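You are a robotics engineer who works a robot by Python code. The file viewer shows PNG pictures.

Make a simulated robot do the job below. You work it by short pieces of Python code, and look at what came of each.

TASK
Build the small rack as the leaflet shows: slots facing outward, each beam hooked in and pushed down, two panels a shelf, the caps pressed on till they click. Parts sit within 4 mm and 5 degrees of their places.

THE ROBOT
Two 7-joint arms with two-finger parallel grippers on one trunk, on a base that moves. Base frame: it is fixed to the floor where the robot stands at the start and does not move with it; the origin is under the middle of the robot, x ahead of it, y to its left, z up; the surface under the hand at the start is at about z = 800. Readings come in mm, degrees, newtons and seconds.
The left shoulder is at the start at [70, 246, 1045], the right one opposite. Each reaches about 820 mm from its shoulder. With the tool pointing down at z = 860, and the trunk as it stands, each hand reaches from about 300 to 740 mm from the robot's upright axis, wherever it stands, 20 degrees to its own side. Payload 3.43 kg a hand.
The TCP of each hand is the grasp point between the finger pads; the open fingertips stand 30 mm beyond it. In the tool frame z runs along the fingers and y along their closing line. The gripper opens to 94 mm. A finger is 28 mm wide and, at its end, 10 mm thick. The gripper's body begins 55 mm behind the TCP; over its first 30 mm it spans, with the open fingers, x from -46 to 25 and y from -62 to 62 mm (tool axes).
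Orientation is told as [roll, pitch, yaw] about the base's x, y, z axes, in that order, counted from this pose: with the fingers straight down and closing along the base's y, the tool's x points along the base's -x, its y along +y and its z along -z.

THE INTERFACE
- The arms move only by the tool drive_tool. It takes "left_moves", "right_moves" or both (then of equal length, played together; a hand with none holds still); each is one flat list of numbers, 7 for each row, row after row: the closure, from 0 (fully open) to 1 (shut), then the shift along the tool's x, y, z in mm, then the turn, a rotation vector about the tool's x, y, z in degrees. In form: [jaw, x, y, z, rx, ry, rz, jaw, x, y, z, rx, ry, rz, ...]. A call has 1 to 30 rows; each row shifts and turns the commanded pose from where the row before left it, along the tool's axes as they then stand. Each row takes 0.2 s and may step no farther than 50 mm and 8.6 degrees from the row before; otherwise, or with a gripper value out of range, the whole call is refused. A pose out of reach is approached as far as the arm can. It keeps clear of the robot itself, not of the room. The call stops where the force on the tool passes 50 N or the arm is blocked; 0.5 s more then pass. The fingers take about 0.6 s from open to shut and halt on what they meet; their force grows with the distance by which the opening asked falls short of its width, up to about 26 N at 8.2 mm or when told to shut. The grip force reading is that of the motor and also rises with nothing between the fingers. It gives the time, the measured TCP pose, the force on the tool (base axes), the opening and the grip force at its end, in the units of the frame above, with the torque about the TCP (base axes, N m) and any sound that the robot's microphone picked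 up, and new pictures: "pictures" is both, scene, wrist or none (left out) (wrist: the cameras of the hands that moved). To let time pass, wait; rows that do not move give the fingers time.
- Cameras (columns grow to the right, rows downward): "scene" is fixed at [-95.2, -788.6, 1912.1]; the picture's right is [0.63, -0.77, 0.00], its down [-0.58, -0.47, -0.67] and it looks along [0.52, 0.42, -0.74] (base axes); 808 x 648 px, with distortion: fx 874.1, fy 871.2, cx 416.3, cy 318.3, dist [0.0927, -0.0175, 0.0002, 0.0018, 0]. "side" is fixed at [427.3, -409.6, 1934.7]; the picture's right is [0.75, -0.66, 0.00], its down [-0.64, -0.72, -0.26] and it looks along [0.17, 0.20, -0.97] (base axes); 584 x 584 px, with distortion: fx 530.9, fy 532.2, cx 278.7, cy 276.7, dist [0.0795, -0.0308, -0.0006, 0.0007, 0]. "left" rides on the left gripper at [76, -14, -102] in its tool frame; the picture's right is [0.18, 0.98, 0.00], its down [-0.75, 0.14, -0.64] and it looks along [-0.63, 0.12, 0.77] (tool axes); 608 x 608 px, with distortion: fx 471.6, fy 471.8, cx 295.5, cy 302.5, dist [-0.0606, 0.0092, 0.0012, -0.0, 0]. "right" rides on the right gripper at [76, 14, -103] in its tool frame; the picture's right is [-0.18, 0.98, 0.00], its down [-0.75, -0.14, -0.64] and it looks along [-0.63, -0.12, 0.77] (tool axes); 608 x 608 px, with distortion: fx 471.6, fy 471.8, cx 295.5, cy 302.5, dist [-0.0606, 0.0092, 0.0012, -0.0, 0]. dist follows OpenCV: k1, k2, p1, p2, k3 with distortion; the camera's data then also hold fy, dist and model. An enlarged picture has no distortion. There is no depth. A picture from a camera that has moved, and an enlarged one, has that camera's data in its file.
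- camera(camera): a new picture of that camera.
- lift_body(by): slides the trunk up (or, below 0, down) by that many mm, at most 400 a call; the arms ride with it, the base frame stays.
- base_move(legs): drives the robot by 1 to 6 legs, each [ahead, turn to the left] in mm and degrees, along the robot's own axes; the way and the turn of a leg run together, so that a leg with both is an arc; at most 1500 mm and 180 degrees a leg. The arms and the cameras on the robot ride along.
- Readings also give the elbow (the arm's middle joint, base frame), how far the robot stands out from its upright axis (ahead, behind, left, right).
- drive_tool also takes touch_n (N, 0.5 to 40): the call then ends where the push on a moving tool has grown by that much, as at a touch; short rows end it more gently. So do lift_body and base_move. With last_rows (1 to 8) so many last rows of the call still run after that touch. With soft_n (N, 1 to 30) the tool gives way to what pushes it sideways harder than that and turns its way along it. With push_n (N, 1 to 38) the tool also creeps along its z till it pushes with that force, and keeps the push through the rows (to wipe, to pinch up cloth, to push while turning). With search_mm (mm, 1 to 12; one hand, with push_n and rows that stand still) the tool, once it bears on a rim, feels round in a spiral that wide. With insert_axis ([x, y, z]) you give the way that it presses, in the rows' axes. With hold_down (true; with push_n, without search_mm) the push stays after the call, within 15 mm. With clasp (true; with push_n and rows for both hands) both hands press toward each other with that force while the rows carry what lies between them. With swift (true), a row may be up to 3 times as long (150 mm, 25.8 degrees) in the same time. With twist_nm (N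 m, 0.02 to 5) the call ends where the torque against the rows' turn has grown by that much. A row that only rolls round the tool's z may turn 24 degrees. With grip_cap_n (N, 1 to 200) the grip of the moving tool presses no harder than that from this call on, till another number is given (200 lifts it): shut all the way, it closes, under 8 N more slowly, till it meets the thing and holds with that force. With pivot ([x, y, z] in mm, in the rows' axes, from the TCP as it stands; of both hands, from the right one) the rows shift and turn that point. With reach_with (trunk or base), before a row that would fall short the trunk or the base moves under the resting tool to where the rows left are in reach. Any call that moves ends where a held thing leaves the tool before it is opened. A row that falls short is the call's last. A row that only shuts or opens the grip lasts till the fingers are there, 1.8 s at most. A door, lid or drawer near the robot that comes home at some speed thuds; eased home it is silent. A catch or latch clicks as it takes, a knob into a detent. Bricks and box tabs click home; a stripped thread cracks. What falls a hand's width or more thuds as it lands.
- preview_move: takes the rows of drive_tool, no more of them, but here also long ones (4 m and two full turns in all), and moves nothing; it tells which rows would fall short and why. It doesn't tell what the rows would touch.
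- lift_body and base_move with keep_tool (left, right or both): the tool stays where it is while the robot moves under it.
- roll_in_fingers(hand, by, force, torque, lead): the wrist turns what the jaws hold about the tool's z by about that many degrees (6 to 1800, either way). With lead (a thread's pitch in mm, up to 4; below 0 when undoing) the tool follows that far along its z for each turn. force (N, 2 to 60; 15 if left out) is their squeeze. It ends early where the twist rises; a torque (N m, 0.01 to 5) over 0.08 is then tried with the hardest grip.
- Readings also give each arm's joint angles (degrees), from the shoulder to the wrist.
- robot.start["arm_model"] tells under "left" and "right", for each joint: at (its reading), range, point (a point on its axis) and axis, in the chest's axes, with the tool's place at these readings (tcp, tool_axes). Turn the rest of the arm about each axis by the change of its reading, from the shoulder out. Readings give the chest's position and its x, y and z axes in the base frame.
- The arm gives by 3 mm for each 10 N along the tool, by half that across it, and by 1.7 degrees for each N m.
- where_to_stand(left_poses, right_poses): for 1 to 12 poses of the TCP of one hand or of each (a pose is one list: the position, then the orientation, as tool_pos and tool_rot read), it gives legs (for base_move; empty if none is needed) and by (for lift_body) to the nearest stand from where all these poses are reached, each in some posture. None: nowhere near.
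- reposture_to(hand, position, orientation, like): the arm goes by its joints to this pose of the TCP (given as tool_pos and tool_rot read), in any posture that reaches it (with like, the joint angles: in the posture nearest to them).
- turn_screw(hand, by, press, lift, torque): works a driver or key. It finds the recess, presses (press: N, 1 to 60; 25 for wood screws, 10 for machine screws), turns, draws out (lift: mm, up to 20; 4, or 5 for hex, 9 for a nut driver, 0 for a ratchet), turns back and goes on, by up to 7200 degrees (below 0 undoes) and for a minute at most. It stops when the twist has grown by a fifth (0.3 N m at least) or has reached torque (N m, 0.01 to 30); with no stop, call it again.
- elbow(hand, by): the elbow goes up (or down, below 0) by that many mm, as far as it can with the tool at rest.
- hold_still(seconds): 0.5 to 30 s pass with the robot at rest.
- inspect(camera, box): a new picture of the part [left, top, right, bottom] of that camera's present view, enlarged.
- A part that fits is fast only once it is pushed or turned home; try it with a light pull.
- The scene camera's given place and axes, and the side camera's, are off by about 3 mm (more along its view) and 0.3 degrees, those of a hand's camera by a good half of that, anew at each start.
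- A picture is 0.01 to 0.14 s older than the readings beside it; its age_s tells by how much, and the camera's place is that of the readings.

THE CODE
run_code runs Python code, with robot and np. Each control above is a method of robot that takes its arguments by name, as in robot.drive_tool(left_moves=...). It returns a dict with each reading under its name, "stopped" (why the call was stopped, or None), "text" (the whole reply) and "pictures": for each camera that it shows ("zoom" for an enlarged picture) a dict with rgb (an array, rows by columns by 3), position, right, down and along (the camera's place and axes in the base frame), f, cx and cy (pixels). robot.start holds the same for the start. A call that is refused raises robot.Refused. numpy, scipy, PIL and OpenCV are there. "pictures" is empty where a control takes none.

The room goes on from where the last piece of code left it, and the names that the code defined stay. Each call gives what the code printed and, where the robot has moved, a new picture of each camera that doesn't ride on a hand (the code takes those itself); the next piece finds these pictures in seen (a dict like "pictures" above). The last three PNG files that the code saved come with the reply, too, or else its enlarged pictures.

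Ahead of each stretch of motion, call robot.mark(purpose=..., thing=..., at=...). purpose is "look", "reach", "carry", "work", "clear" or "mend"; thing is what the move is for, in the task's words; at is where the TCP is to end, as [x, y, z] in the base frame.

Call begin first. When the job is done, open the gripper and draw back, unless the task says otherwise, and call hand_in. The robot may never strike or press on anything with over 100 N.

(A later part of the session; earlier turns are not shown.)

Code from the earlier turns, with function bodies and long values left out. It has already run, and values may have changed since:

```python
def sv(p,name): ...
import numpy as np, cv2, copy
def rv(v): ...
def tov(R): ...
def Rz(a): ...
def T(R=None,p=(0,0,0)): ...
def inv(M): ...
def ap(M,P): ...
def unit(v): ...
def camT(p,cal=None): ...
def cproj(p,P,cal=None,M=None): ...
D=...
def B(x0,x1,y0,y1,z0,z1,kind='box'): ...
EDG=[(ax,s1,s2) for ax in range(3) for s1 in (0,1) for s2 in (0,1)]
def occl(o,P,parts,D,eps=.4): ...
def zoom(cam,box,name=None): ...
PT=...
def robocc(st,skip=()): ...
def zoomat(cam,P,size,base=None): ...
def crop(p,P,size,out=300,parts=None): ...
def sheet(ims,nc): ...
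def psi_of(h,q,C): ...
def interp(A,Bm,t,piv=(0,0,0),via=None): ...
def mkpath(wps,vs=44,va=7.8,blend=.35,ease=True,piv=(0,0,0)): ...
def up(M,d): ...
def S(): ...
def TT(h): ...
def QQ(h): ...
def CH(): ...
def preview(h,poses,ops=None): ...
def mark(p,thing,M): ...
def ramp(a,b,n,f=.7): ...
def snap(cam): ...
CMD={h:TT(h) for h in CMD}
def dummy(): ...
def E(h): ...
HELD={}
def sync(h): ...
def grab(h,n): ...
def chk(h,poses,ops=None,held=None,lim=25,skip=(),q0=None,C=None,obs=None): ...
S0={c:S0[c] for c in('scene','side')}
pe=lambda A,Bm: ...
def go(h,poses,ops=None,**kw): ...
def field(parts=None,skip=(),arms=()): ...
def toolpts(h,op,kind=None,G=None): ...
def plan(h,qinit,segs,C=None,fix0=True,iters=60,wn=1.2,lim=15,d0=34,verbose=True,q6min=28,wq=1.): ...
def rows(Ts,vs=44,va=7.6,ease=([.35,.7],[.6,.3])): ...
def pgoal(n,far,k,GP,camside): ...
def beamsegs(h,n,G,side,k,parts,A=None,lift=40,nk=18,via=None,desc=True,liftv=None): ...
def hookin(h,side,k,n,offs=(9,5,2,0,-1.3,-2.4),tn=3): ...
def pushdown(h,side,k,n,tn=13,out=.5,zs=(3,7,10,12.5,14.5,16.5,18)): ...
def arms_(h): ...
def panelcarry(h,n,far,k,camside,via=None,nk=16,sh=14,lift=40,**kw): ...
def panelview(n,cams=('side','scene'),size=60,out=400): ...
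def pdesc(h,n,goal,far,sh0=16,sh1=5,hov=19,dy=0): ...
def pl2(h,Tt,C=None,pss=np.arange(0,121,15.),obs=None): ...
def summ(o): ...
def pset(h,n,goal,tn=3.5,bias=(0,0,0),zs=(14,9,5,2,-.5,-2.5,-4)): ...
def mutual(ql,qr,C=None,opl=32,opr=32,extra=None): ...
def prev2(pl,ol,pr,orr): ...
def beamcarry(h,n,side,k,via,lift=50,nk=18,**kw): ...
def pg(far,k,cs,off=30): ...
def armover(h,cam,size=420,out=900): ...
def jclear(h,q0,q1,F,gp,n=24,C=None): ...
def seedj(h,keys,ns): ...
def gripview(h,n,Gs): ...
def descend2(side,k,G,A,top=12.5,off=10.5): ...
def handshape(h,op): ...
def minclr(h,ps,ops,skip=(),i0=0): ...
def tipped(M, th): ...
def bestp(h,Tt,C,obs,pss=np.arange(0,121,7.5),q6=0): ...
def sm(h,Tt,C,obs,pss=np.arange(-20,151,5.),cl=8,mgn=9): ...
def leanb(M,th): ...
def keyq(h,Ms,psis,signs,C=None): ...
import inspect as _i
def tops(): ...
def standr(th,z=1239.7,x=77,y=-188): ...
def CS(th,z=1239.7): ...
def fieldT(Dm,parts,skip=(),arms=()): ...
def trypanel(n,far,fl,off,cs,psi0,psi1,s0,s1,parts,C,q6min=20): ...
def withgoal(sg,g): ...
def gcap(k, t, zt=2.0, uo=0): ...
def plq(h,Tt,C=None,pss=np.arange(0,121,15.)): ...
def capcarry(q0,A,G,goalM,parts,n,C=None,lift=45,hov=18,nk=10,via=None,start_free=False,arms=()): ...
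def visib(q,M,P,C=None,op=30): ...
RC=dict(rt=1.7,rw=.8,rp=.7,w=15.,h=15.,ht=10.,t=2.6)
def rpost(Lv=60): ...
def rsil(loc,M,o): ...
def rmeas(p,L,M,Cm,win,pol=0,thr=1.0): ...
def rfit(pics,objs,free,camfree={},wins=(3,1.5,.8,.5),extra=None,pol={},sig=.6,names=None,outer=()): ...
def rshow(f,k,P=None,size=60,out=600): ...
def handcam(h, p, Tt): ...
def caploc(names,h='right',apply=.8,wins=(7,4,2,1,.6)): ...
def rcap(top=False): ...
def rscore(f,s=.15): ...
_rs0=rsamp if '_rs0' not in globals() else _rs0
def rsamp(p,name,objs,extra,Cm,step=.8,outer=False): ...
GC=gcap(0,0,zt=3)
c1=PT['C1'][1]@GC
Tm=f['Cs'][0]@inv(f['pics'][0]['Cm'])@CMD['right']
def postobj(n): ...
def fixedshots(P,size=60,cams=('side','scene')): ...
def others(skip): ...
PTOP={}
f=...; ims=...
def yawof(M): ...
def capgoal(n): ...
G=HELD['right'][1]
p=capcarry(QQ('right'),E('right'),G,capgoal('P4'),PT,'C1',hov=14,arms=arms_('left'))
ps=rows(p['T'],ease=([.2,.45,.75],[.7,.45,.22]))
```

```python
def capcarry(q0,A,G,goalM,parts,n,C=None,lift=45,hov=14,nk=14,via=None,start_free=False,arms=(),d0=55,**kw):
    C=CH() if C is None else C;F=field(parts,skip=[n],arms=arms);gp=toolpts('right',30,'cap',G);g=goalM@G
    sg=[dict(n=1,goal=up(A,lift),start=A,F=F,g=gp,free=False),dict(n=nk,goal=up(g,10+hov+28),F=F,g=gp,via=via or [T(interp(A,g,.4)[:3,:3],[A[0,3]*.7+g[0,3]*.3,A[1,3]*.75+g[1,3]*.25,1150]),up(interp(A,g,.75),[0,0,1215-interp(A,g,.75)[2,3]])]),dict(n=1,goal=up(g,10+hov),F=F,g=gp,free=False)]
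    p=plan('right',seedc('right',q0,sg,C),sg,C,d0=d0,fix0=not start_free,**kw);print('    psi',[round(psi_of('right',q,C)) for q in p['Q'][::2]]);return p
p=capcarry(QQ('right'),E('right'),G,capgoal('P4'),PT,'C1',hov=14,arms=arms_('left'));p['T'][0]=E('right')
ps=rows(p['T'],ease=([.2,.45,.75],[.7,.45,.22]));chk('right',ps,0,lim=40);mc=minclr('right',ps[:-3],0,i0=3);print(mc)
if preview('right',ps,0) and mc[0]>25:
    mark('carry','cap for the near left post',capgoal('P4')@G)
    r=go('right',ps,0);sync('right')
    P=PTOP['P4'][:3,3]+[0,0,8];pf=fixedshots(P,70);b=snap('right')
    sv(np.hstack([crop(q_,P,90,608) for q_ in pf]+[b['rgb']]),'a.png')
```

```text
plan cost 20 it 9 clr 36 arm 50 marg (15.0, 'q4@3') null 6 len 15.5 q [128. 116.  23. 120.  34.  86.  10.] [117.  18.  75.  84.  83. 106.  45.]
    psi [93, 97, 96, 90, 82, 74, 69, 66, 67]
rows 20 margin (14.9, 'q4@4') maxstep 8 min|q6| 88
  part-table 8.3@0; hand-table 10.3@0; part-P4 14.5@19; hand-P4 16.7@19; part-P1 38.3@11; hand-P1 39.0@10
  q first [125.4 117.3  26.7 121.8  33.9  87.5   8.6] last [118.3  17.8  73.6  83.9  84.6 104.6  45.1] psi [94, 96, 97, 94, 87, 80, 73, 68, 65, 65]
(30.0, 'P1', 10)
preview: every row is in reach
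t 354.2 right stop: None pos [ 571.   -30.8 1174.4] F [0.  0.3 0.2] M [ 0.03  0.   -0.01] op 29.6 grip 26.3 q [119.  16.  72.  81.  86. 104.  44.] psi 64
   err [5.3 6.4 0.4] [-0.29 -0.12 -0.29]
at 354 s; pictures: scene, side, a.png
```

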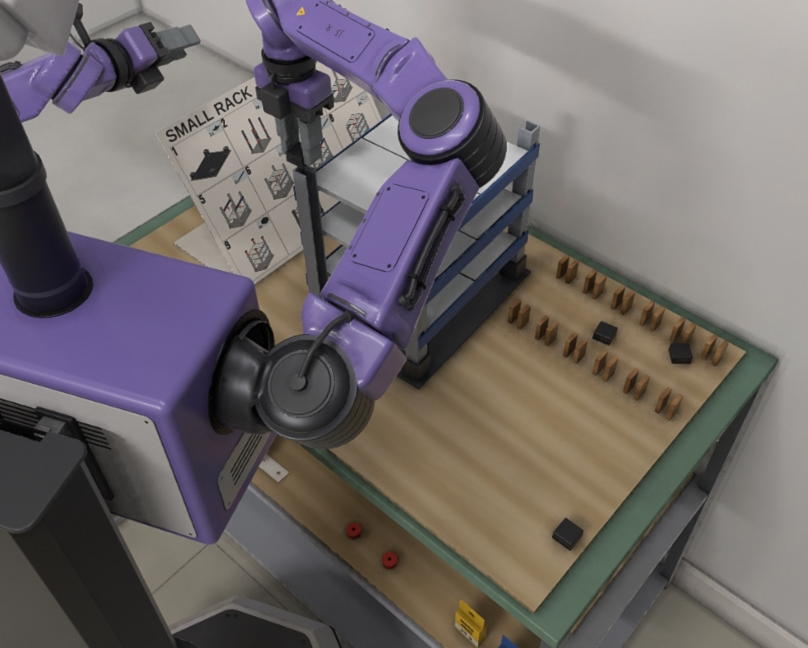

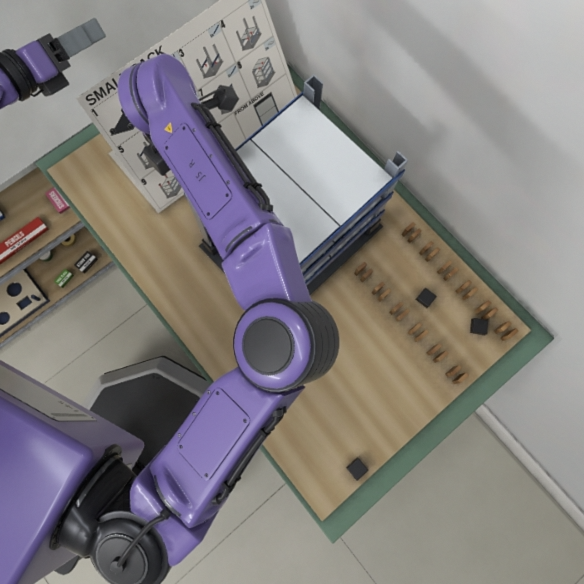

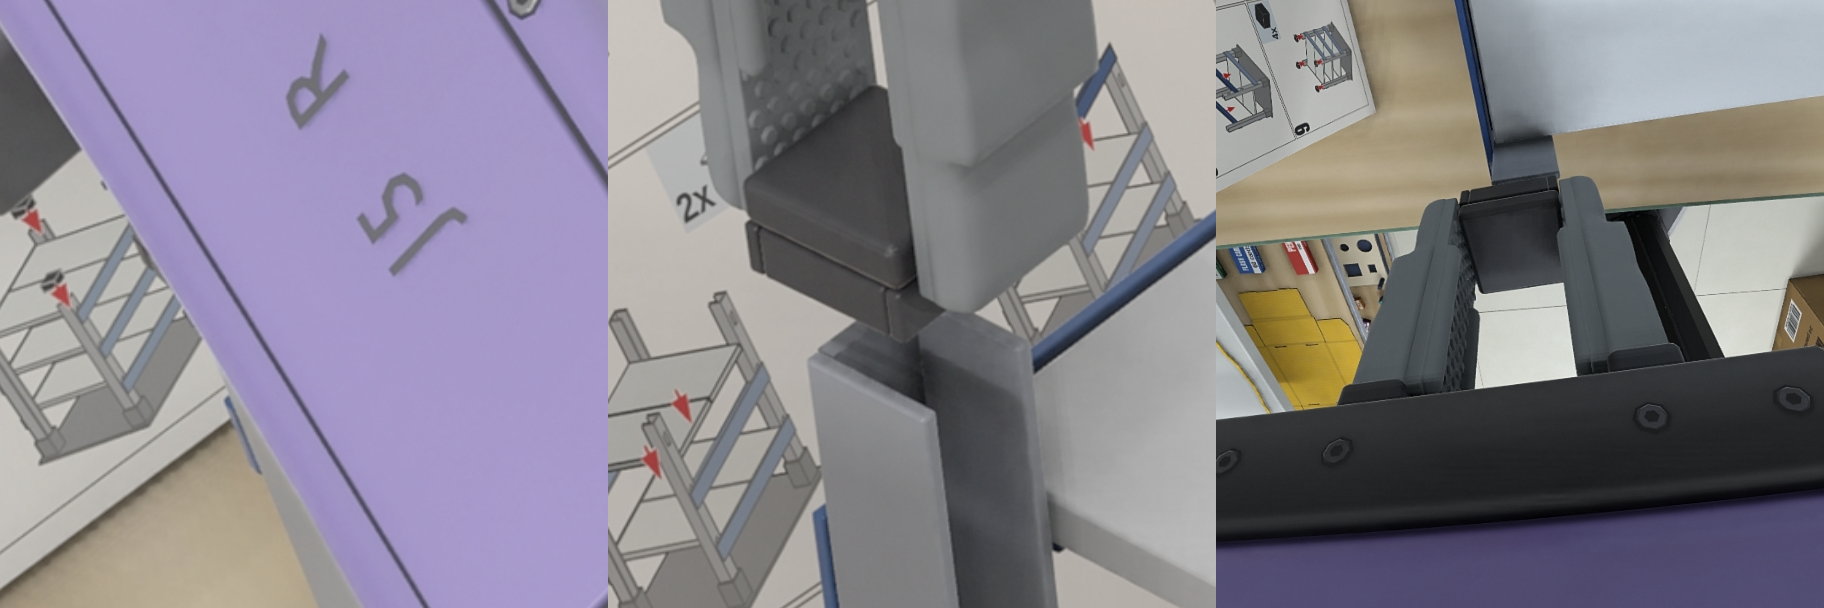

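```python
def rpanel(): return [(np.array([-62,-110,-5.]),np.array([62,110,5.]),1.)]
def fingers(op,M): 
    o=op/2
    return ((lambda D:[B(-14,14,o+.3,o+10,-60,30),B(-14,14,-o-10,-o-.3,-60,30),B(-46,25,-62,62,-85,-55)]),M)
def caprel(cn,pn,h='right',wins=(5,3,2,1.2,.8,.6),cams=('side','scene'),view=True,apply=True,capsig=(4,4,3,.5,.5,1.)):
    Mc=PT[cn][1];Mp=PTOP[pn];Pm=(ap(Mc,[0,0,8])+Mp[:3,3]-[0,0,10])/2;oc=robocc(S());op=S()[h+'_opening']+.5
    arm={k:v for k,v in oc.items() if k!=h+'hand'}
    pics=[]
    for c in cams:
        p=zoomat(c,Pm,70);p['occ']=dict(arm,hand=(oc[h+'hand'][0],CMD[h]));pics.append(p)
    pics=[p for p in pics if not occl(camT(p)[:3,3],np.array([ap(Mc,[-15,-15,5]),ap(Mc,[-15,15,5]),Mp[:3,3]+[-12,0,-8]]),{k:v for k,v in arm.items()},D).all()]
    for p in pics:p['occ']={'hand':fingers(op,CMD[h])}
    b=snap(h);Cm=handcam(h,b,CMD[h]);u,v=cproj(b,ap(Mc,[10,0,0]),M=Cm)[0];s=190
    x0=np.clip(u-s/2,0,608-s);y0=np.clip(v-s*.42,0,608-s);p=zoom(h,[x0,y0,x0+s,y0+s]);p['Cm']=handcam(h,p,CMD[h]);p['occ']={'hand':fingers(op,CMD[h])};pics.append(p)
    ex={k:v for k,v in PT.items() if k not in(cn,pn)}
    f=rfit(pics,{cn:(rcap(),Mc),pn:(rpost(),Mp)},{cn:list(capsig),pn:[.5,.5,.3,.1,.1,.3]},{h:[4,4,3,.4,.4,.5],'scene':[.5,.5,.5,0,0,0],'side':[.5,.5,.5,0,0,0]},wins=wins,extra=ex,pol={cn:1},sig=.3,outer=[cn])
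    Mc2=f['ob'][cn][1];Mp2=f['ob'][pn][1];dv=Mc2[:3,3]-Mp2[:3,3];Rg=Rz(yawof(Mp2));dr=tov(Mc2[:3,:3]@(Rg@Rz(90*round((np.degrees(np.arctan2(Mc2[1,0],Mc2[0,0]))-yawof(Mp2))/90))).T)
    J=np.zeros((3,len(f['idx'])))
    for j,(t,n,i,s_) in enumerate(f['idx']):
        if t=='o' and i<3:J[i,j]=1 if n==cn else -1
    print(f['st']);print('cap-post',np.array2string(dv,precision=2),'rot',np.array2string(dr,precision=2),'sd',np.array2string(np.sqrt(np.diag(J@f['cov']@J.T)),precision=2),{k[1]:np.array2string(v,precision=1) for k,v in f['d'].items()})
    if view:sv(np.hstack([rshow(f,k,Pm,75,640) for k in range(len(pics))]),'a.png')
    dummy();f['dv']=dv;f['dr']=dr
    if apply:
        new=T(rv(dr)@Rz(yawof(Mp)+90*round((np.degrees(np.arctan2(Mc2[1,0],Mc2[0,0]))-yawof(Mp2))/90)),Mp[:3,3]+dv);PT[cn]=('cap',new)
        if h in HELD:CMD[h]=new@HELD[h][1]
    return f
f=caprel('C1','P4',apply=False)
```

```text
C1/scene:70/0.05 P4/scene:257/0.05 C1/right:107/0.06 P4/right:115/0.13
cap-post [ 0.82  5.29 14.37] rot [-0.45 -0.06 -0.43] sd [0.19 0.17 0.2 ] {'C1': '[-4.3 -0.7 -0.1 -0.2  0.1  0. ]', 'P4': '[ 0.2  0.2 -0.  -0.   0.   0.2]', 'right': '[-5.9 -1.3 -1.  -0.4 -0.6  0. ]', 'scene': '[-0.1 -0.1  0.1  0.   0.   0. ]', 'side': '[0. 0. 0. 0. 0. 0.]'}
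at 354 s; pictures: a.png, z.png
```

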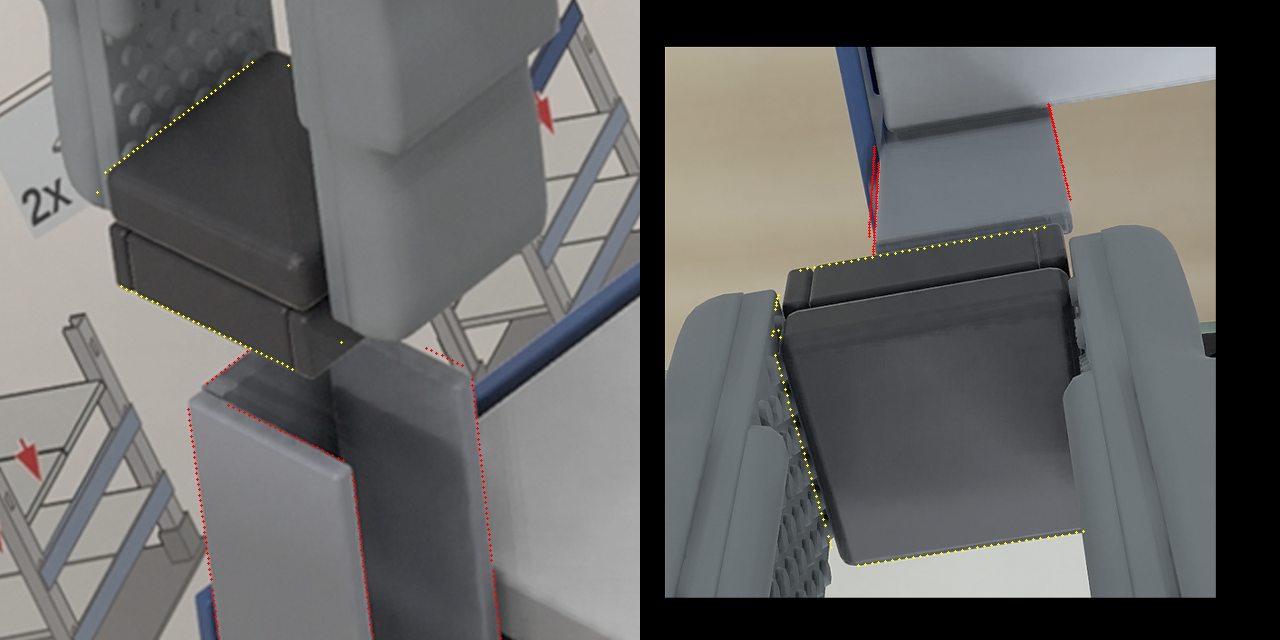

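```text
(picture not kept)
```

```python
def fing2(M,w=12.3,o=15.5): return ((lambda D:[B(-w,w,o,o+10,-60,30),B(-w,w,-o-10,-o,-60,30),B(-46,25,-62,62,-85,-55)]),M)
def rsamp(p,name,objs,extra,Cm,step=.8,outer=False):
    extra=dict(extra);o=Cm[:3,3];hold=p.get('hold')
    if hold: Mt=objs[hold[0]][1]@hold[1];extra['hand']=fing2(Mt,12.3 if name==hold[0] else 15)
    L=_rs0(p,name,objs,extra,Cm,step if name[0]=='P' else step*.6,outer)
    if L is None:return None
    if name[0]=='C' and objs[name][1][2,3]<D['ZT']+3: L=L[~((L[:,2]<1.0)&(L[:,5]==0))]
    elif hold and name==hold[0] and p['cam'] in('left','right'):
        P,e,n=rsil(L,objs[name][1],o);Po=P+n*.3;v=Po-o;v/=np.linalg.norm(v,axis=1)[:,None];L=L[~occl(o,Po+v*30,{'f':fing2(Mt,13.2,15.1)},D,.2)]
    if name[0]=='P' and len(L):
        if p['cam'] in('left','right'):
            Pl=ap(objs[name][1],L[:,:3]);dh=unit((o-objs[name][1][:3,3])*[1,1,0]);L=L[(((Pl-objs[name][1][:3,3])@dh>0)|(L[:,2]>-3))&(L[:,2]>-45)]
    return L if len(L) else None
def caprel(cn,pn,h='right',wins=(3,2,1.2,.8,.6),cams=('side','scene'),view=True,apply=True,capsig=(3,3,3,.5,.5,1.),init=None):
    Mc=PT[cn][1] if init is None else init;Mp=PTOP[pn];Pm=(ap(Mc,[0,0,8])+Mp[:3,3]-[0,0,10])/2;oc=robocc(S());Tt=Mc@HELD[h][1]
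    arm={k:v for k,v in oc.items() if k!=h+'hand'};pics=[]
    for c in cams:
        if occl(camT(dict(S0[c],cam=c))[:3,3],np.array([ap(Mc,[-15,-15,5]),ap(Mc,[-15,15,5]),Mp[:3,3]+[-12,0,-8]]),arm,D).all():continue
        pics.append(zoomat(c,Pm,70))
    b=snap(h);Cm=handcam(h,b,Tt);u,v=cproj(b,ap(Mc,[0,0,5]),M=Cm)[0];s=190
    x0=np.clip(u-s/2,0,608-s);y0=np.clip(v-s*.6,0,608-s);p=zoom(h,[x0,y0,x0+s,y0+s]);p['Cm']=handcam(h,p,Tt);pics.append(p)
    for p in pics:p['hold']=HELD[h];p['occ']={}
    ex={k:v for k,v in PT.items() if k not in(cn,pn)}
    f=rfit(pics,{cn:(rcap(),Mc),pn:(rpost(),Mp)},{cn:list(capsig),pn:[.5,.5,.3,.1,.1,.3]},{h:[3,3,3,.3,.3,.5],'scene':[.5,.5,.5,0,0,0],'side':[.5,.5,.5,0,0,0]},wins=wins,extra=ex,pol={cn:1},sig=.3,outer=[cn])
    Mc2=f['ob'][cn][1];Mp2=f['ob'][pn][1];dv=Mc2[:3,3]-Mp2[:3,3];k90=90*round((np.degrees(np.arctan2(Mc2[1,0],Mc2[0,0]))-yawof(Mp2))/90);dr=tov(Mc2[:3,:3]@Rz(yawof(Mp2)+k90).T)
    J=np.zeros((3,len(f['idx'])))
    for j,(t,n,i,s_) in enumerate(f['idx']):
        if t=='o' and i<3:J[i,j]=1 if n==cn else -1
    print(f['st']);print('cap-post',np.array2string(dv,precision=2),'rot',np.array2string(dr,precision=2),'sd',np.array2string(np.sqrt(np.diag(J@f['cov']@J.T)),precision=2),{k[1]:np.array2string(v,precision=1) for k,v in f['d'].items() if k[1]!='side'})
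    if view:sv(np.hstack([rshow(f,k,Pm if pics[k]['cam']!=h else None,75,640) for k in range(len(pics))]),'a.png')
    dummy();f['dv']=dv;f['dr']=dr;f['new']=T(rv(dr)@Rz(yawof(Mp)+k90),Mp[:3,3]+dv)
    if apply: PT[cn]=('cap',f['new']);CMD[h]=f['new']@HELD[h][1]
    return f
f=caprel('C1','P4',init=f['ob']['C1'][1],apply=False)
f=caprel('C1','P4',init=f['ob']['C1'][1],apply=False,wins=(1.5,1,.6,.5))
```

```text
C1/scene:112/0.05 P4/scene:258/0.04 C1/right:125/0.03 P4/right:139/0.12
cap-post [ 0.23  4.66 15.01] rot [-0.51  0.07 -0.18] sd [0.11 0.12 0.11] {'C1': '[-0.6 -0.6  0.6 -0.1  0.1  0.2]', 'P4': '[ 0.2  0.2 -0.   0.   0.   0.1]', 'right': '[-1.7 -1.6 -1.   0.  -0.3  0.2]', 'scene': '[-0.1 -0.1  0.1  0.   0.   0. ]'}
C1/scene:112/0.05 P4/scene:255/0.04 C1/right:125/0.02 P4/right:139/0.18
cap-post [ 0.24  4.7  14.97] rot [-0.5   0.18 -0.1 ] sd [0.11 0.12 0.11] {'C1': '[-0.  -0.  -0.   0.   0.1  0.1]', 'P4': '[ 0.2  0.1 -0.   0.   0.   0.1]', 'right': '[-1.1 -0.8 -1.8  0.  -0.3  0.1]', 'scene': '[-0.1 -0.1  0.1  0.   0.   0. ]'}
at 354 s; pictures: a.png, z.png
```

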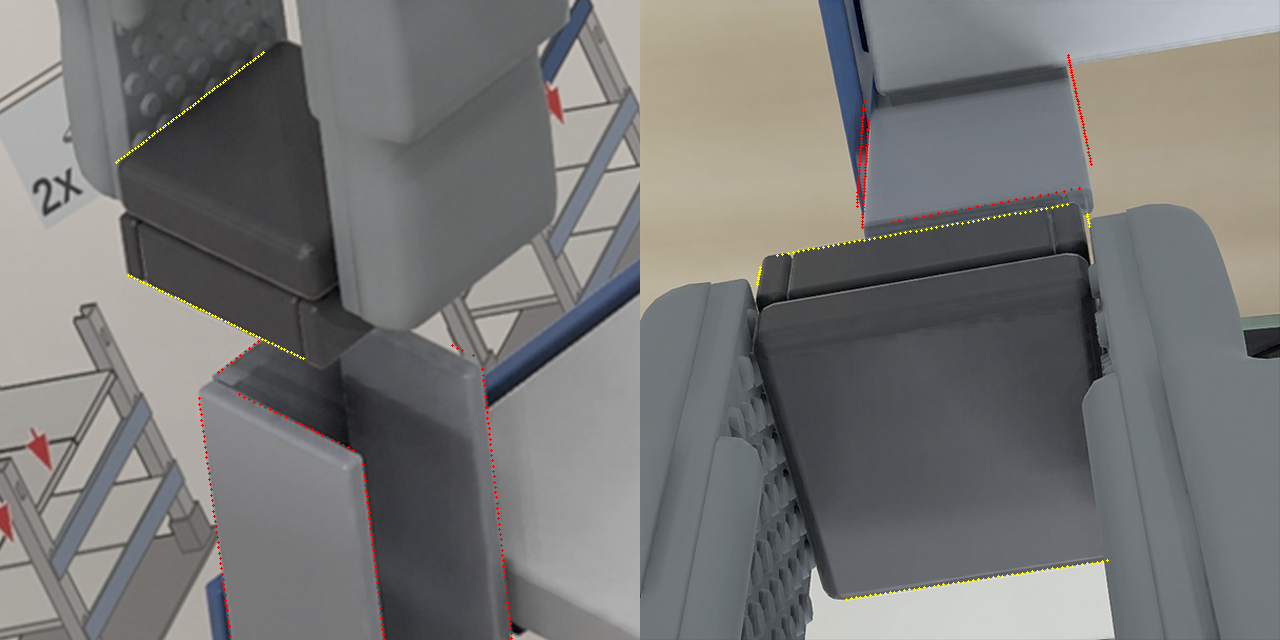

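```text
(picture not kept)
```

```python
def wire(f,k,name,im,Mx,col):
    bs,M=f['ob'][name]
    for lo,hi,r in bs:
        for ax,s1,s2 in EDG:
            a1,a2=(ax+1)%3,(ax+2)%3;u0=np.zeros(3);u0[a1]=s1;u0[a2]=s2;u1=u0.copy();u1[ax]=1
            if name[0]=='P' and ax!=2 and u0[2]==0:continue
            for t in np.linspace(0,1,25):
                u=cproj(f['pics'][k],ap(M,lo+(u0+(u1-u0)*t)*(hi-lo)),M=f['Cs'][k])[0]@Mx[:,:2].T+Mx[:,2]
                cv2.circle(im,(int(u[0]),int(u[1])),1,col,-1)
p=f['pics'][1];im=cv2.normalize(p['rgb'][40:330,160:480],None,0,255,cv2.NORM_MINMAX);im=(255*(im/255.)**.8).astype(np.uint8);im=cv2.resize(im,None,fx=2.8,fy=2.8,interpolation=cv2.INTER_CUBIC);im2=im.copy()
wire(f,1,'P4',im2,np.array([[2.8,0,-160*2.8+.9],[0,2.8,-40*2.8+.9]]),(255,0,0));sv(np.hstack([im,im2]),'a.png')
```

```text
at 354 s; pictures: a.png
```

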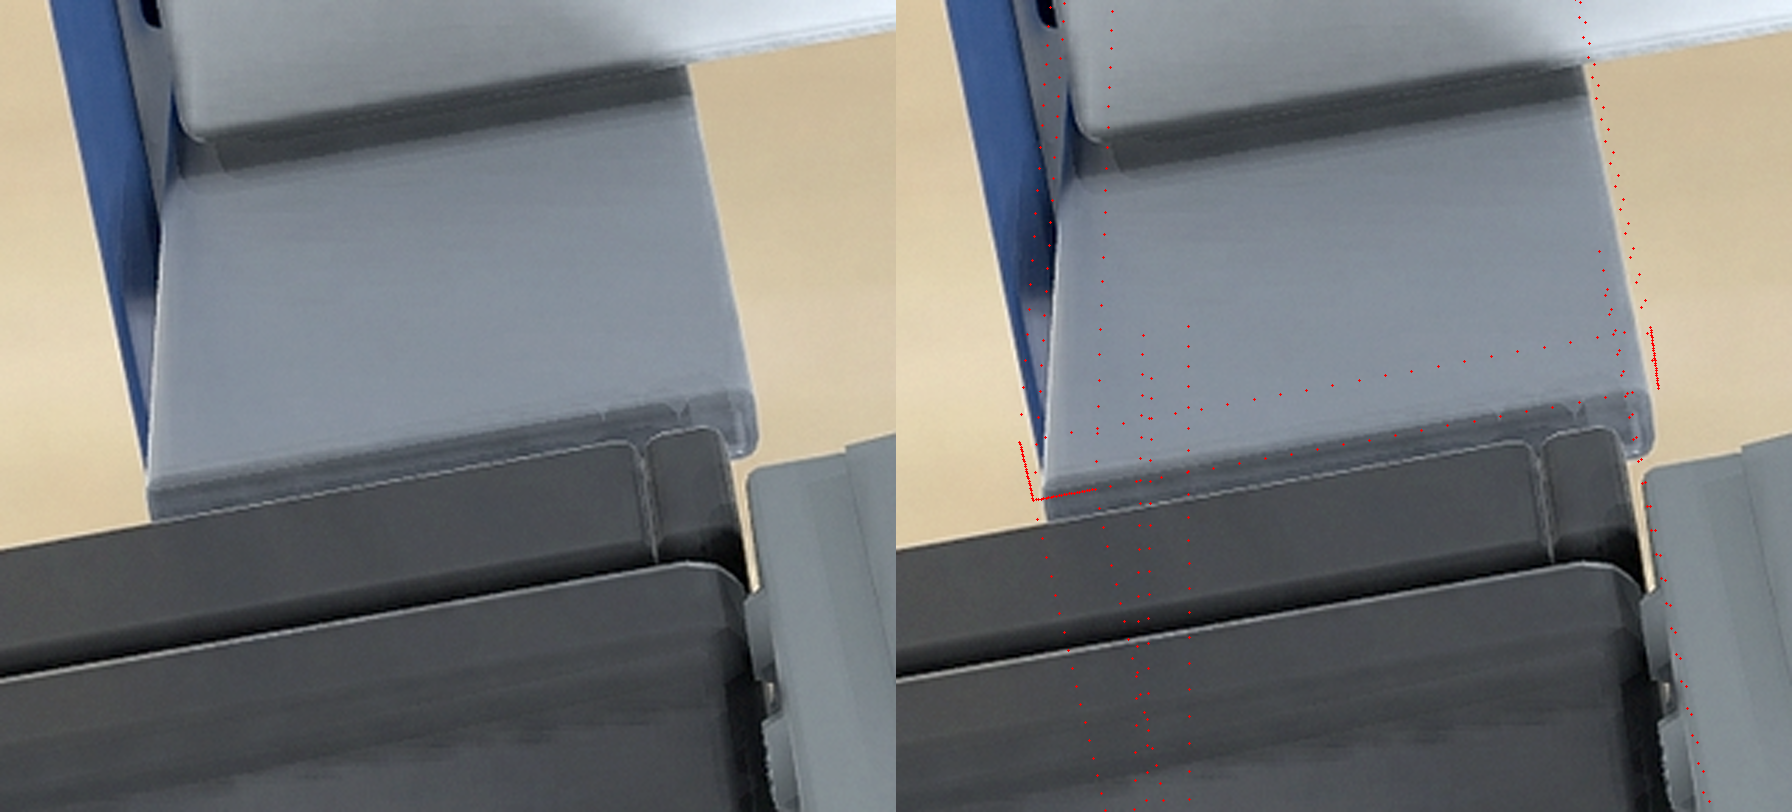

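```python
pics=f['pics'];Mc0=f['ob']['C1'][1];ex={k:v for k,v in PT.items() if k not in('C1','P4')};o_=[]
for h_ in (15,15.5,16,16.5,17,17.5):
    RC.update(h=h_,ht=h_-5.5)
    for dx in (0,2.5):
        pp=[dict(pics[0]),dict(pics[1],Cm=up(f['Cs'][1],[dx,0,0]))]
        k=rfit(pp,{'C1':(rcap(),up(Mc0,[dx,0,0])),'P4':(rpost(),PTOP['P4'])},{'C1':[3,3,3,.5,.5,1],'P4':[.5,.5,.3,.1,.1,.3]},{'right':[3,3,3,.3,.3,.5],'scene':[.5,.5,.5,0,0,0]},wins=(2,1.2,.8,.6),extra=ex,pol={'C1':1},sig=.3,outer=['C1'])
        dv=k['ob']['C1'][1][:3,3]-k['ob']['P4'][1][:3,3];print(h_,dx,round(rscore(k,.12),1),k['st'],np.round(dv,2));o_.append((rscore(k,.12),h_,k))
b_=max(o_,key=lambda x:x[0]);k=b_[2];RC.update(h=b_[1],ht=b_[1]-5.5);sv(np.hstack([rshow(k,0,PTOP['P4'][:3,3]+[0,0,10],75,750),rshow(k,1,None,75,750)]),'a.png')
```

```text
15 0 441.0 C1/scene:113/0.05 P4/scene:258/0.04 C1/right:126/0.03 P4/right:139/0.10 [ 0.2  4.6 15. ]
15 2.5 425.4 C1/scene:113/0.05 P4/scene:258/0.04 C1/right:125/0.03 P4/right:140/0.23 [ 0.1  4.6 15.1]
15.5 0 445.3 C1/scene:130/0.06 P4/scene:257/0.04 C1/right:125/0.02 P4/right:139/0.12 [ 0.3  4.2 15. ]
15.5 2.5 427.8 C1/scene:131/0.07 P4/scene:257/0.04 C1/right:125/0.02 P4/right:116/0.08 [ 1.   4.9 14.2]
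16 0 452.4 C1/scene:137/0.08 P4/scene:256/0.04 C1/right:121/0.01 P4/right:140/0.09 [ 0.3  3.6 15.1]
16 2.5 440.5 C1/scene:137/0.08 P4/scene:256/0.04 C1/right:125/0.01 P4/right:115/0.06 [ 1.3  4.7 13.9]
16.5 0 479.0 C1/scene:141/0.05 P4/scene:256/0.04 C1/right:113/0.02 P4/right:142/0.03 [ 0.3  3.3 15. ]
16.5 2.5 449.7 C1/scene:141/0.05 P4/scene:256/0.04 C1/right:125/0.03 P4/right:113/0.17 [ 1.4  4.7 13.6]
17 0 426.8 C1/scene:145/0.09 P4/scene:255/0.04 C1/right:114/0.04 P4/right:135/0.04 [ 0.3  3.1 14.7]
17 2.5 424.4 C1/scene:144/0.09 P4/scene:256/0.04 C1/right:126/0.04 P4/right:114/0.19 [ 1.6  4.6 13.2]
17.5 0 390.8 C1/scene:145/0.09 P4/scene:255/0.04 C1/right:114/0.07 P4/right:117/0.07 [ 1.4  3.8 13.5]
17.5 2.5 410.6 C1/scene:145/0.08 P4/scene:255/0.04 C1/right:120/0.04 P4/right:111/0.06 [ 1.9  4.4 12.9]
at 354 s; pictures: a.png
```

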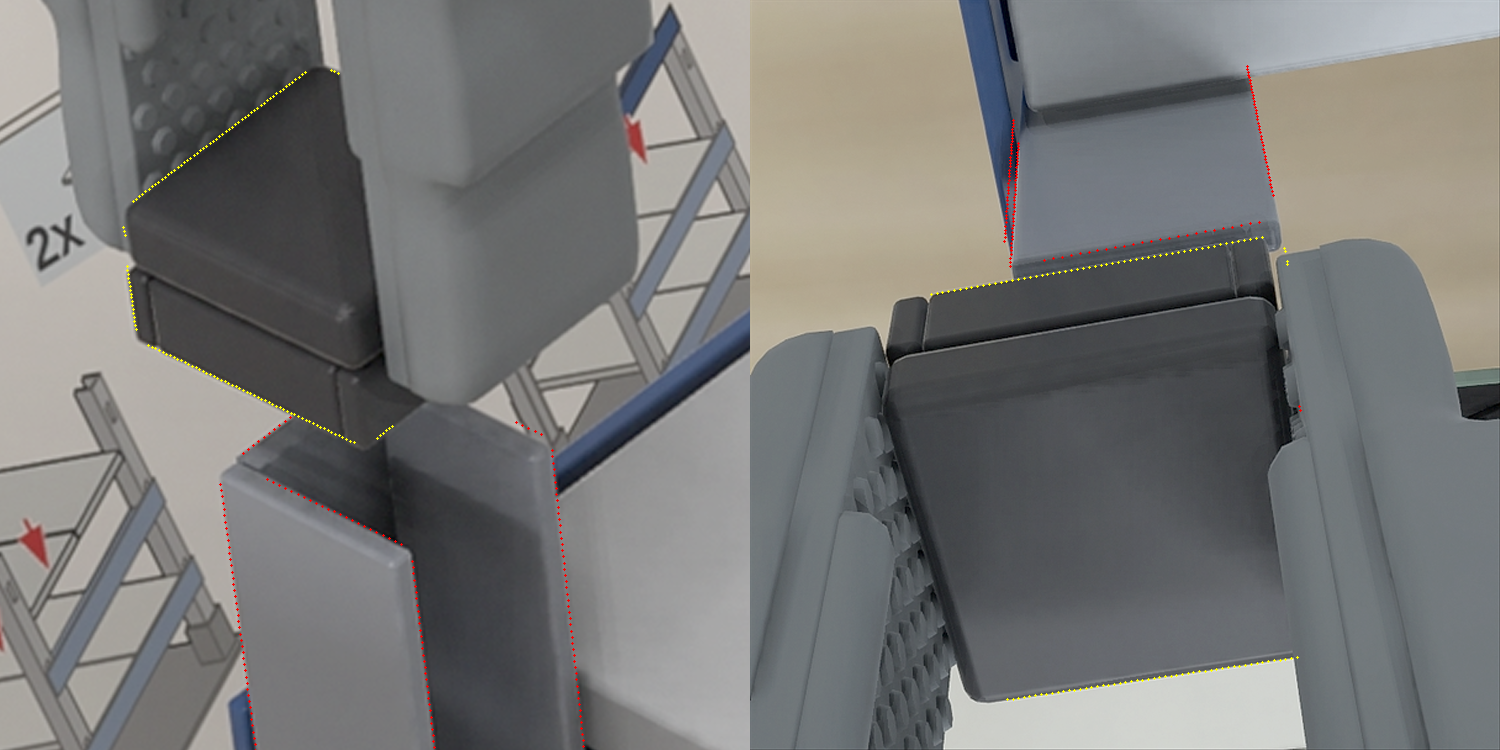

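```python
_rs1=rsamp
def rsamp(p,name,objs,extra,Cm,step=.8,outer=False):
    L=_rs1(p,name,objs,extra,Cm,step,outer)
    if L is not None and name[0]=='P' and p['cam'] in('left','right'):
        M=objs[name][1];dh=ap(inv(M),Cm[:3,3]);ax=int(abs(dh[1])>abs(dh[0]))
        L=L[(L[:,5]==1)&(L[:,ax]*np.sign(dh[ax])>10.8)&(np.abs(L[:,1-ax])>10.8)&(L[:,2]>-36)]
        if not len(L):return None
    return L
o_=[]
for h_ in (16,16.5,17):
  for rt in (1.3,1.8):
    RC.update(h=h_,ht=h_-6,rt=rt);dx=2.
    pp=[dict(pics[0]),dict(pics[1],Cm=up(f['Cs'][1],[dx,0,0]))]
    k=rfit(pp,{'C1':(rcap(),up(Mc0,[dx,0,-1])),'P4':(rpost(),PTOP['P4'])},{'C1':[3,3,3,.5,.5,1],'P4':[.5,.5,.3,.1,.1,.3]},{'right':[3,3,3,.3,.3,.5],'scene':[.5,.5,.5,0,0,0]},wins=(2,1.2,.8,.6),extra=ex,pol={'C1':1},sig=.3,outer=['C1'])
    dv=k['ob']['C1'][1][:3,3]-k['ob']['P4'][1][:3,3];print(h_,rt,round(rscore(k,.12),1),k['st'],np.round(dv,2),np.round(k['d'][('o','C1')],2),np.round(k['d'][('c','right')],2));o_.append((rscore(k,.12),h_,rt,k))
b_=max(o_,key=lambda x:x[0]);k=b_[3];RC.update(h=b_[1],ht=b_[1]-6,rt=b_[2])
p=k['pics'][1];im=(255*(p['rgb'][40:330,160:480]/255.)**.6).astype(np.uint8);im=cv2.resize(im,None,fx=2.5,fy=2.5,interpolation=cv2.INTER_CUBIC)
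wire(k,1,'P4',im,np.array([[2.5,0,-160*2.5+.75],[0,2.5,-40*2.5+.75]]),(255,0,0))
sv(np.hstack([rshow(k,0,PTOP['P4'][:3,3]+[0,0,10],75,725),rshow(k,1,None,75,725),im]),'a.png')
```

```text
16 1.3 421.9 C1/scene:138/0.09 P4/scene:256/0.04 C1/right:125/0.01 P4/right:78/0.07 [ 1.5  4.9 13.7] [-0.8  0.2 -0.2  0.2 -0.3 -0. ] [-0.1 -0.1  1.4  0.  -0.2  0.1]
16 1.8 412.3 C1/scene:133/0.08 P4/scene:257/0.04 C1/right:124/0.02 P4/right:78/0.07 [ 1.1  4.8 14.2] [-1.2  0.1  0.2  0.1 -0.2 -0. ] [-0.8 -0.2  1.  -0.  -0.2  0.1]
16.5 1.3 454.1 C1/scene:140/0.05 P4/scene:256/0.04 C1/right:126/0.02 P4/right:78/0.04 [ 1.9  5.1 13.1] [-0.4  0.4 -0.9  0.1  0.1 -0. ] [ 1.1  0.1  1.9 -0.  -0.1  0.1]
16.5 1.8 432.3 C1/scene:134/0.06 P4/scene:256/0.04 C1/right:124/0.02 P4/right:78/0.10 [ 1.8  5.1 13.4] [-0.5  0.4 -0.6  0.1 -0.2 -0. ] [ 0.2  0.1  1.6 -0.  -0.3  0.1]
17 1.3 438.1 C1/scene:144/0.08 P4/scene:256/0.04 C1/right:127/0.03 P4/right:78/0.04 [ 2.   5.1 12.7] [-0.2  0.4 -1.3 -0.2  0.6  0.1] [ 2.4 -0.   2.2  0.1  0.1  0.1]
17 1.8 450.5 C1/scene:136/0.06 P4/scene:256/0.04 C1/right:124/0.02 P4/right:78/0.02 [ 1.9  5.1 12.9] [-0.3  0.4 -1.1 -0.1  0.2  0. ] [ 1.5  0.   2.   0.  -0.   0.1]
at 354 s; pictures: none, as the robot has not moved
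```

```python
RC.update(h=16.7,ht=10.7,rt=1.5)
sv(np.hstack([rshow(k,0,PTOP['P4'][:3,3]+[0,0,10],75,725),im]),'b.png')
```

```text
at 354 s; pictures: b.png
```

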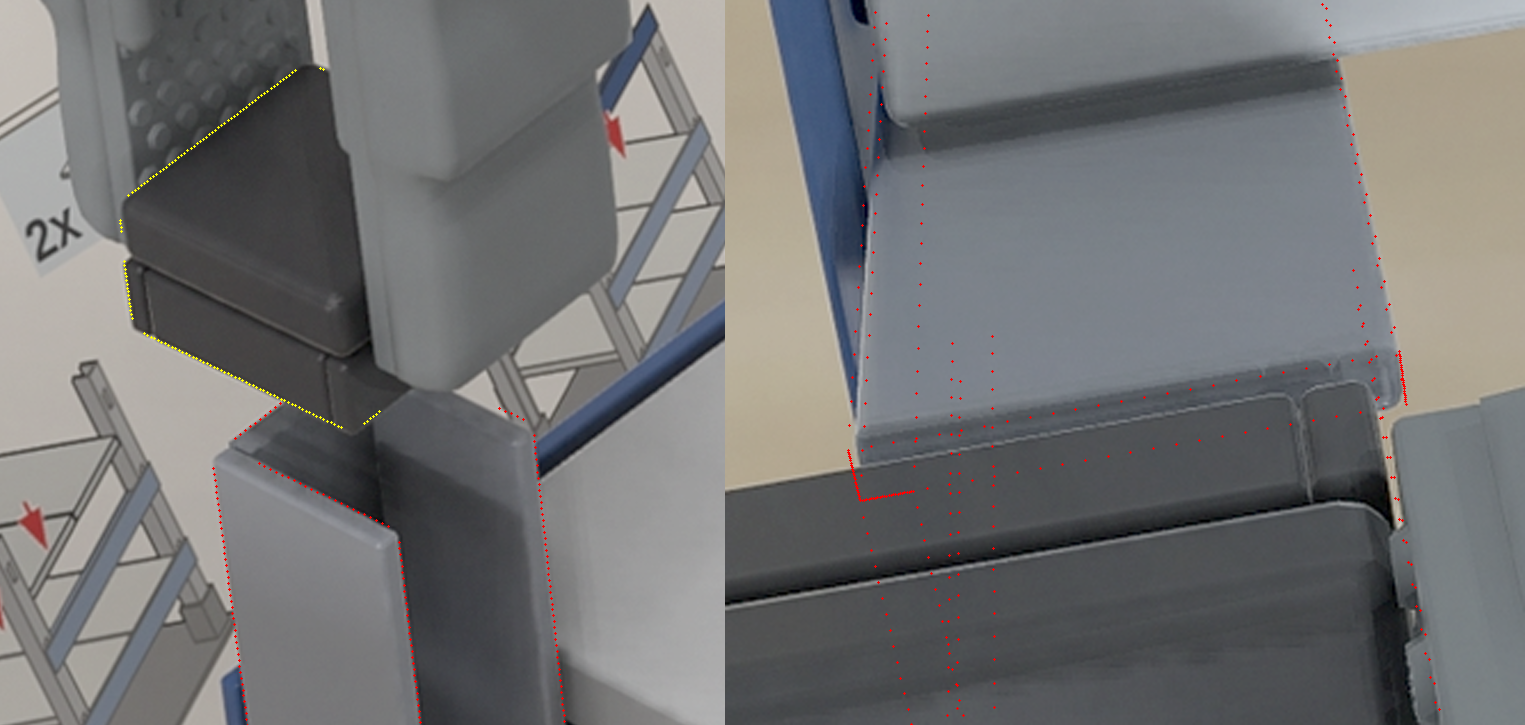

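```python
src_=_i.getsource(caprel).replace("f=rfit(pics,{cn:(rcap(),Mc),pn:(rpost(),Mp)},{cn:list(capsig),pn:[.5,.5,.3,.1,.1,.3]}","an='A5' if pn in('P1','P4') else 'A6';ex.pop(an)\n    f=rfit(pics,{cn:(rcap(),Mc),pn:(rpost(),Mp),an:(rpanel(),PT[an][1])},{cn:list(capsig),pn:[.5,.5,.3,.1,.1,.3],an:[.8,.8,.3,0,0,.1]}")
exec(src_)
_rs2=rsamp
def rsamp(p,name,objs,extra,Cm,step=.8,outer=False):
    if name[0]=='A' and p['cam'] not in('left','right'):return None
    return _rs2(p,name,objs,extra,Cm,step*(2.5 if name[0]=='A' else 1),outer)
f=caprel('C1','P4',init=k['ob']['C1'][1],wins=(2,1.2,.8,.6))
def capto(cn,pn,dz,bias=(0,0,0)):
    k90=90*round((np.degrees(np.arctan2(PT[cn][1][1,0],PT[cn][1][0,0]))-yawof(PTOP[pn]))/90)
    return T(Rz(yawof(PTOP[pn])+k90),PTOP[pn][:3,3]+[0,0,dz]+np.array(bias,float))@HELD['right'][1]
tg=capto('C1','P4',3.5);print(pe(tg,E('right')))
```

```text
C1/scene:139/0.06 P4/scene:256/0.04 C1/right:126/0.02 P4/right:80/0.06 A5/right:44/0.15
cap-post [ 1.9   5.17 13.  ] rot [-0.24  0.53  0.19] sd [0.44 0.43 0.35] {'C1': '[-0.2 -0.3 -0.   0.2  0.3  0.3]', 'P4': '[-0.  -0.2  0.   0.   0.   0.1]', 'A5': '[ 0.5  1.2 -0.   0.   0.  -0.1]', 'right': '[ 1.  -0.5  1.9 -0.1 -0.2  0.7]', 'scene': '[-0.2 -0.3 -0.1  0.   0.   0. ]'}
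[-2.2 -5.3 -9.5] [ 0.24 -0.53 -0.19]
at 354 s; pictures: a.png, z.png
```

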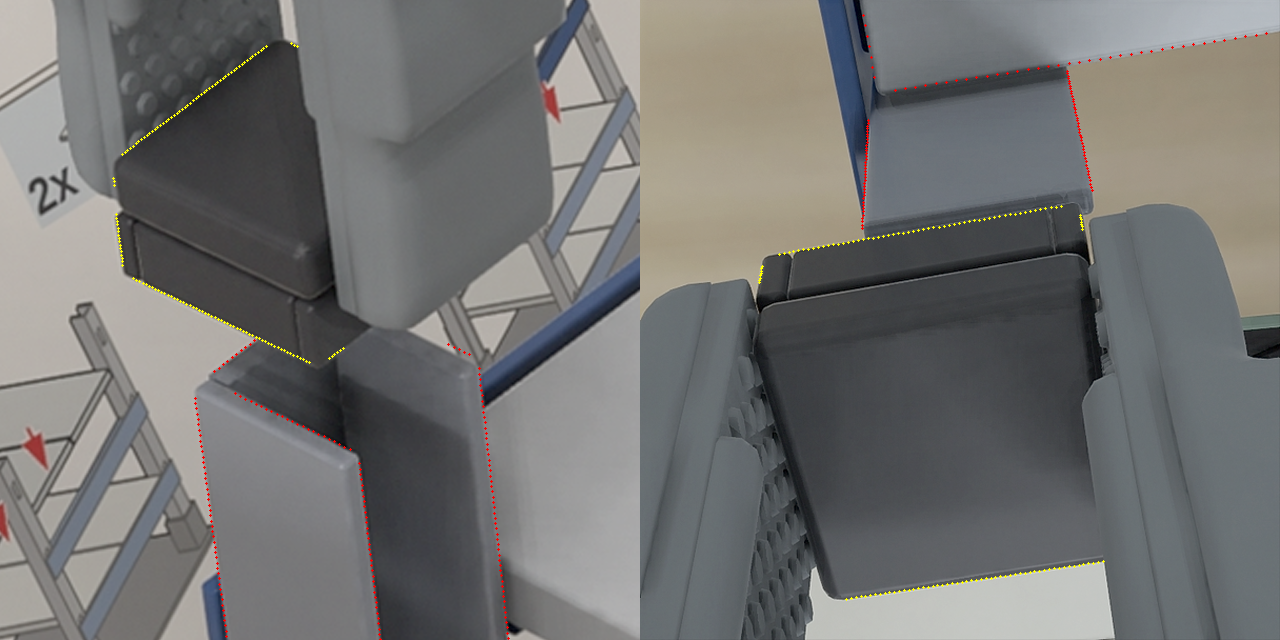

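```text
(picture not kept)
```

```python
def capmove(cn,pn,dz,bias=(0,0,0),rot=False,n=3,**kw):
    A=E('right');tg=capto(cn,pn,dz,bias)
    if not rot: tg=up(A,PTOP[pn][:3,3]+[0,0,dz]+np.array(bias,float)-PT[cn][1][:3,3])
    r=go('right',[interp(A,tg,t) for t in {2:(.6,1),3:(.45,.85,1),4:(.35,.7,.9,1)}[n]],0,**kw);sync('right');return r
r=capmove('C1','P4',4.)
f=caprel('C1','P4')
```

```text
t 355.3 right stop: None pos [ 566.9  -37.1 1165. ] F [ 0.6 -0.1  0.1] M [ 0.01  0.   -0.03] op 29.6 grip 25.9 q [118.  17.  72.  84.  85. 103.  46.] psi 65
   err [ 0.9 -0.1  1. ] [-0.06 -0.65 -0.48]
C1/scene:140/0.03 P4/scene:206/0.04 C1/right:125/0.08 P4/right:80/0.19 A5/right:47/0.13
cap-post [-1.04 -0.3   3.56] rot [-0.07  0.53 -0.2 ] sd [0.46 0.44 0.55] {'C1': '[-0.9 -0.4 -0.5  0.2 -0.  -0.1]', 'P4': '[ 0.1 -0.1 -0.  -0.  -0.   0.2]', 'A5': '[ 0.1  1.1  0.   0.   0.  -0.1]', 'right': '[-3.2 -1.2 -0.8 -0.3 -0.3  0.5]', 'scene': '[-0.  -0.2  0.1  0.   0.   0. ]'}
at 355 s; pictures: scene, side, a.png, z.png
```

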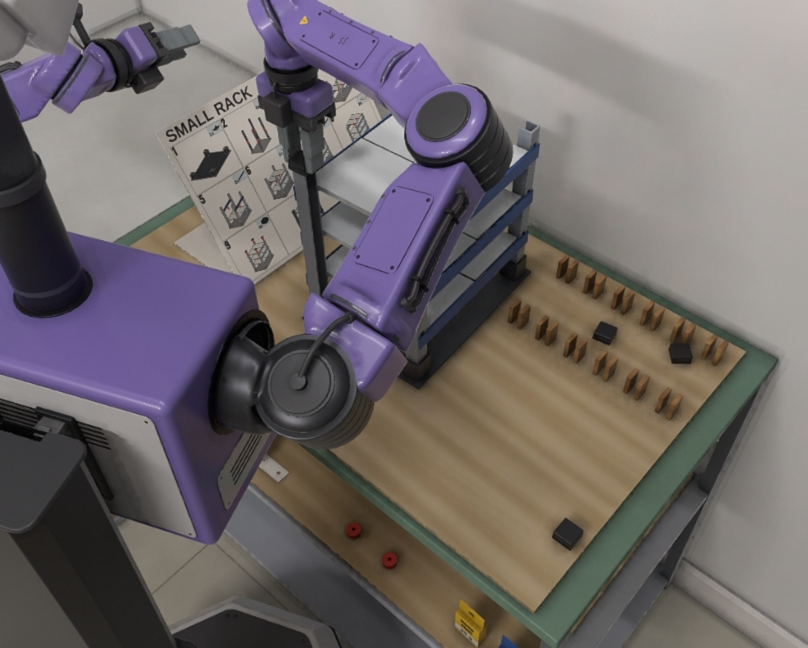

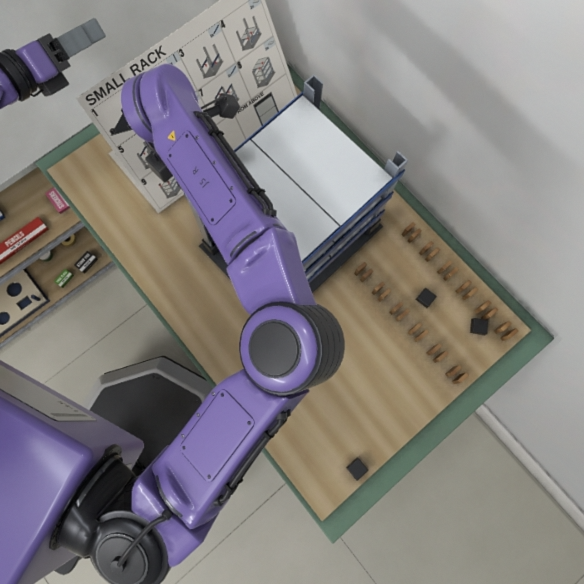

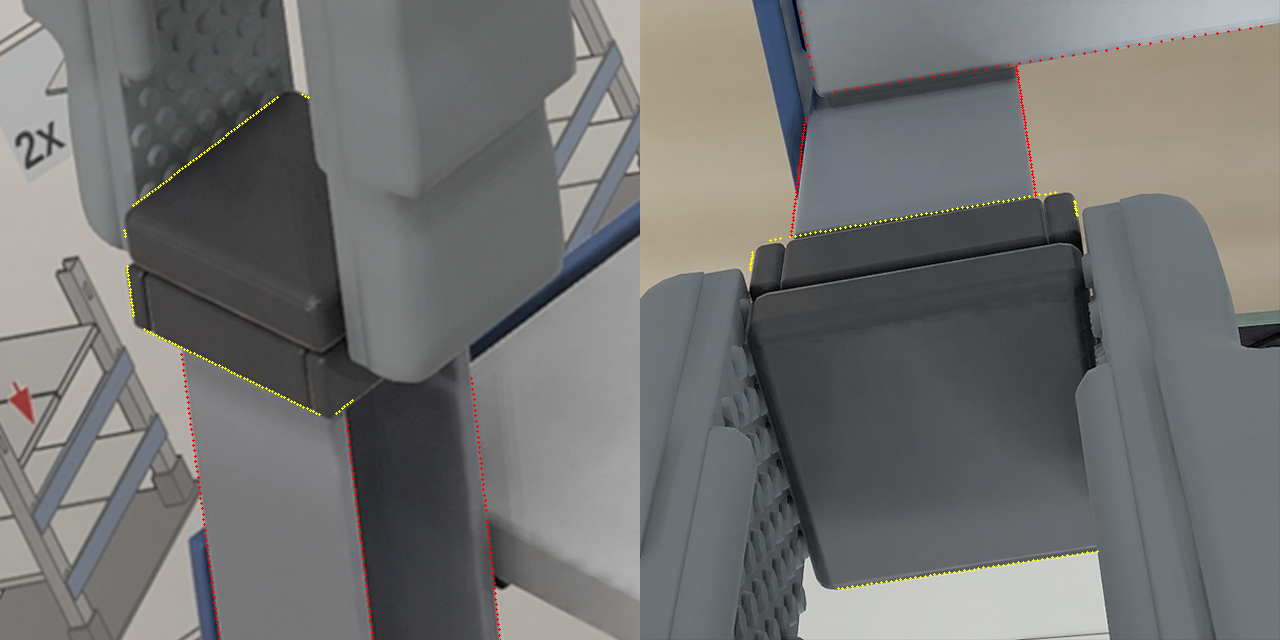

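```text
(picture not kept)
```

```python
def capdown(cn,pn,zs=(2.5,1,-1,-3.5,-6,-9,-11),bias=(0,0,0),tn=3):
    A=E('right');d0_=PTOP[pn][:3,3]+np.array(bias,float)-PT[cn][1][:3,3]
    W=[up(A,d0_+[0,0,z]) for z in zs if d0_[2]+z<.3]
    r=go('right',W,0,touch_n=tn)
    if r['stopped']: pass
    sync('right');return r
z0=TT('right')[:3,3].copy();P0=PT['C1'][1].copy()
mark('work','press the cap onto the near left post',capto('C1','P4',-10))
r=capdown('C1','P4')
dz=TT('right')[:3,3]-z0;print('moved',dz)
f=caprel('C1','P4',init=up(P0,[1,.3,dz[2]]))
```

```text
t 357.0 right stop: None pos [ 569.6  -34.9 1153.4] F [-0.3  0.4  1.7] M [ 0.01 -0.02 -0.02] op 29.6 grip 25.5 q [117.  17.  72.  84.  85. 102.  46.] psi 65
   err [3.6 2.2 4.4] [-0.43 -0.66 -0.29]
moved [  2.7   2.2 -11.6]
C1/scene:141/0.03 P4/scene:172/0.04 C1/right:125/0.01 P4/right:22/0.03 A5/right:50/0.11
cap-post [-0.1   0.26 -7.12] rot [0.14 0.66 0.19] sd [0.44 0.42 0.48] {'C1': '[-0.   0.1  0.8  0.2  0.1  0.5]', 'P4': '[ 0.  -0.2 -0.1 -0.   0.   0.1]', 'A5': '[-0.3  1.3  0.   0.   0.  -0.1]', 'right': '[ 1.  -0.8  2.1 -0.   0.   0.6]', 'scene': '[ 0.1 -0.3  0.1  0.   0.   0. ]'}
at 357 s; pictures: scene, side, a.png, z.png
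```

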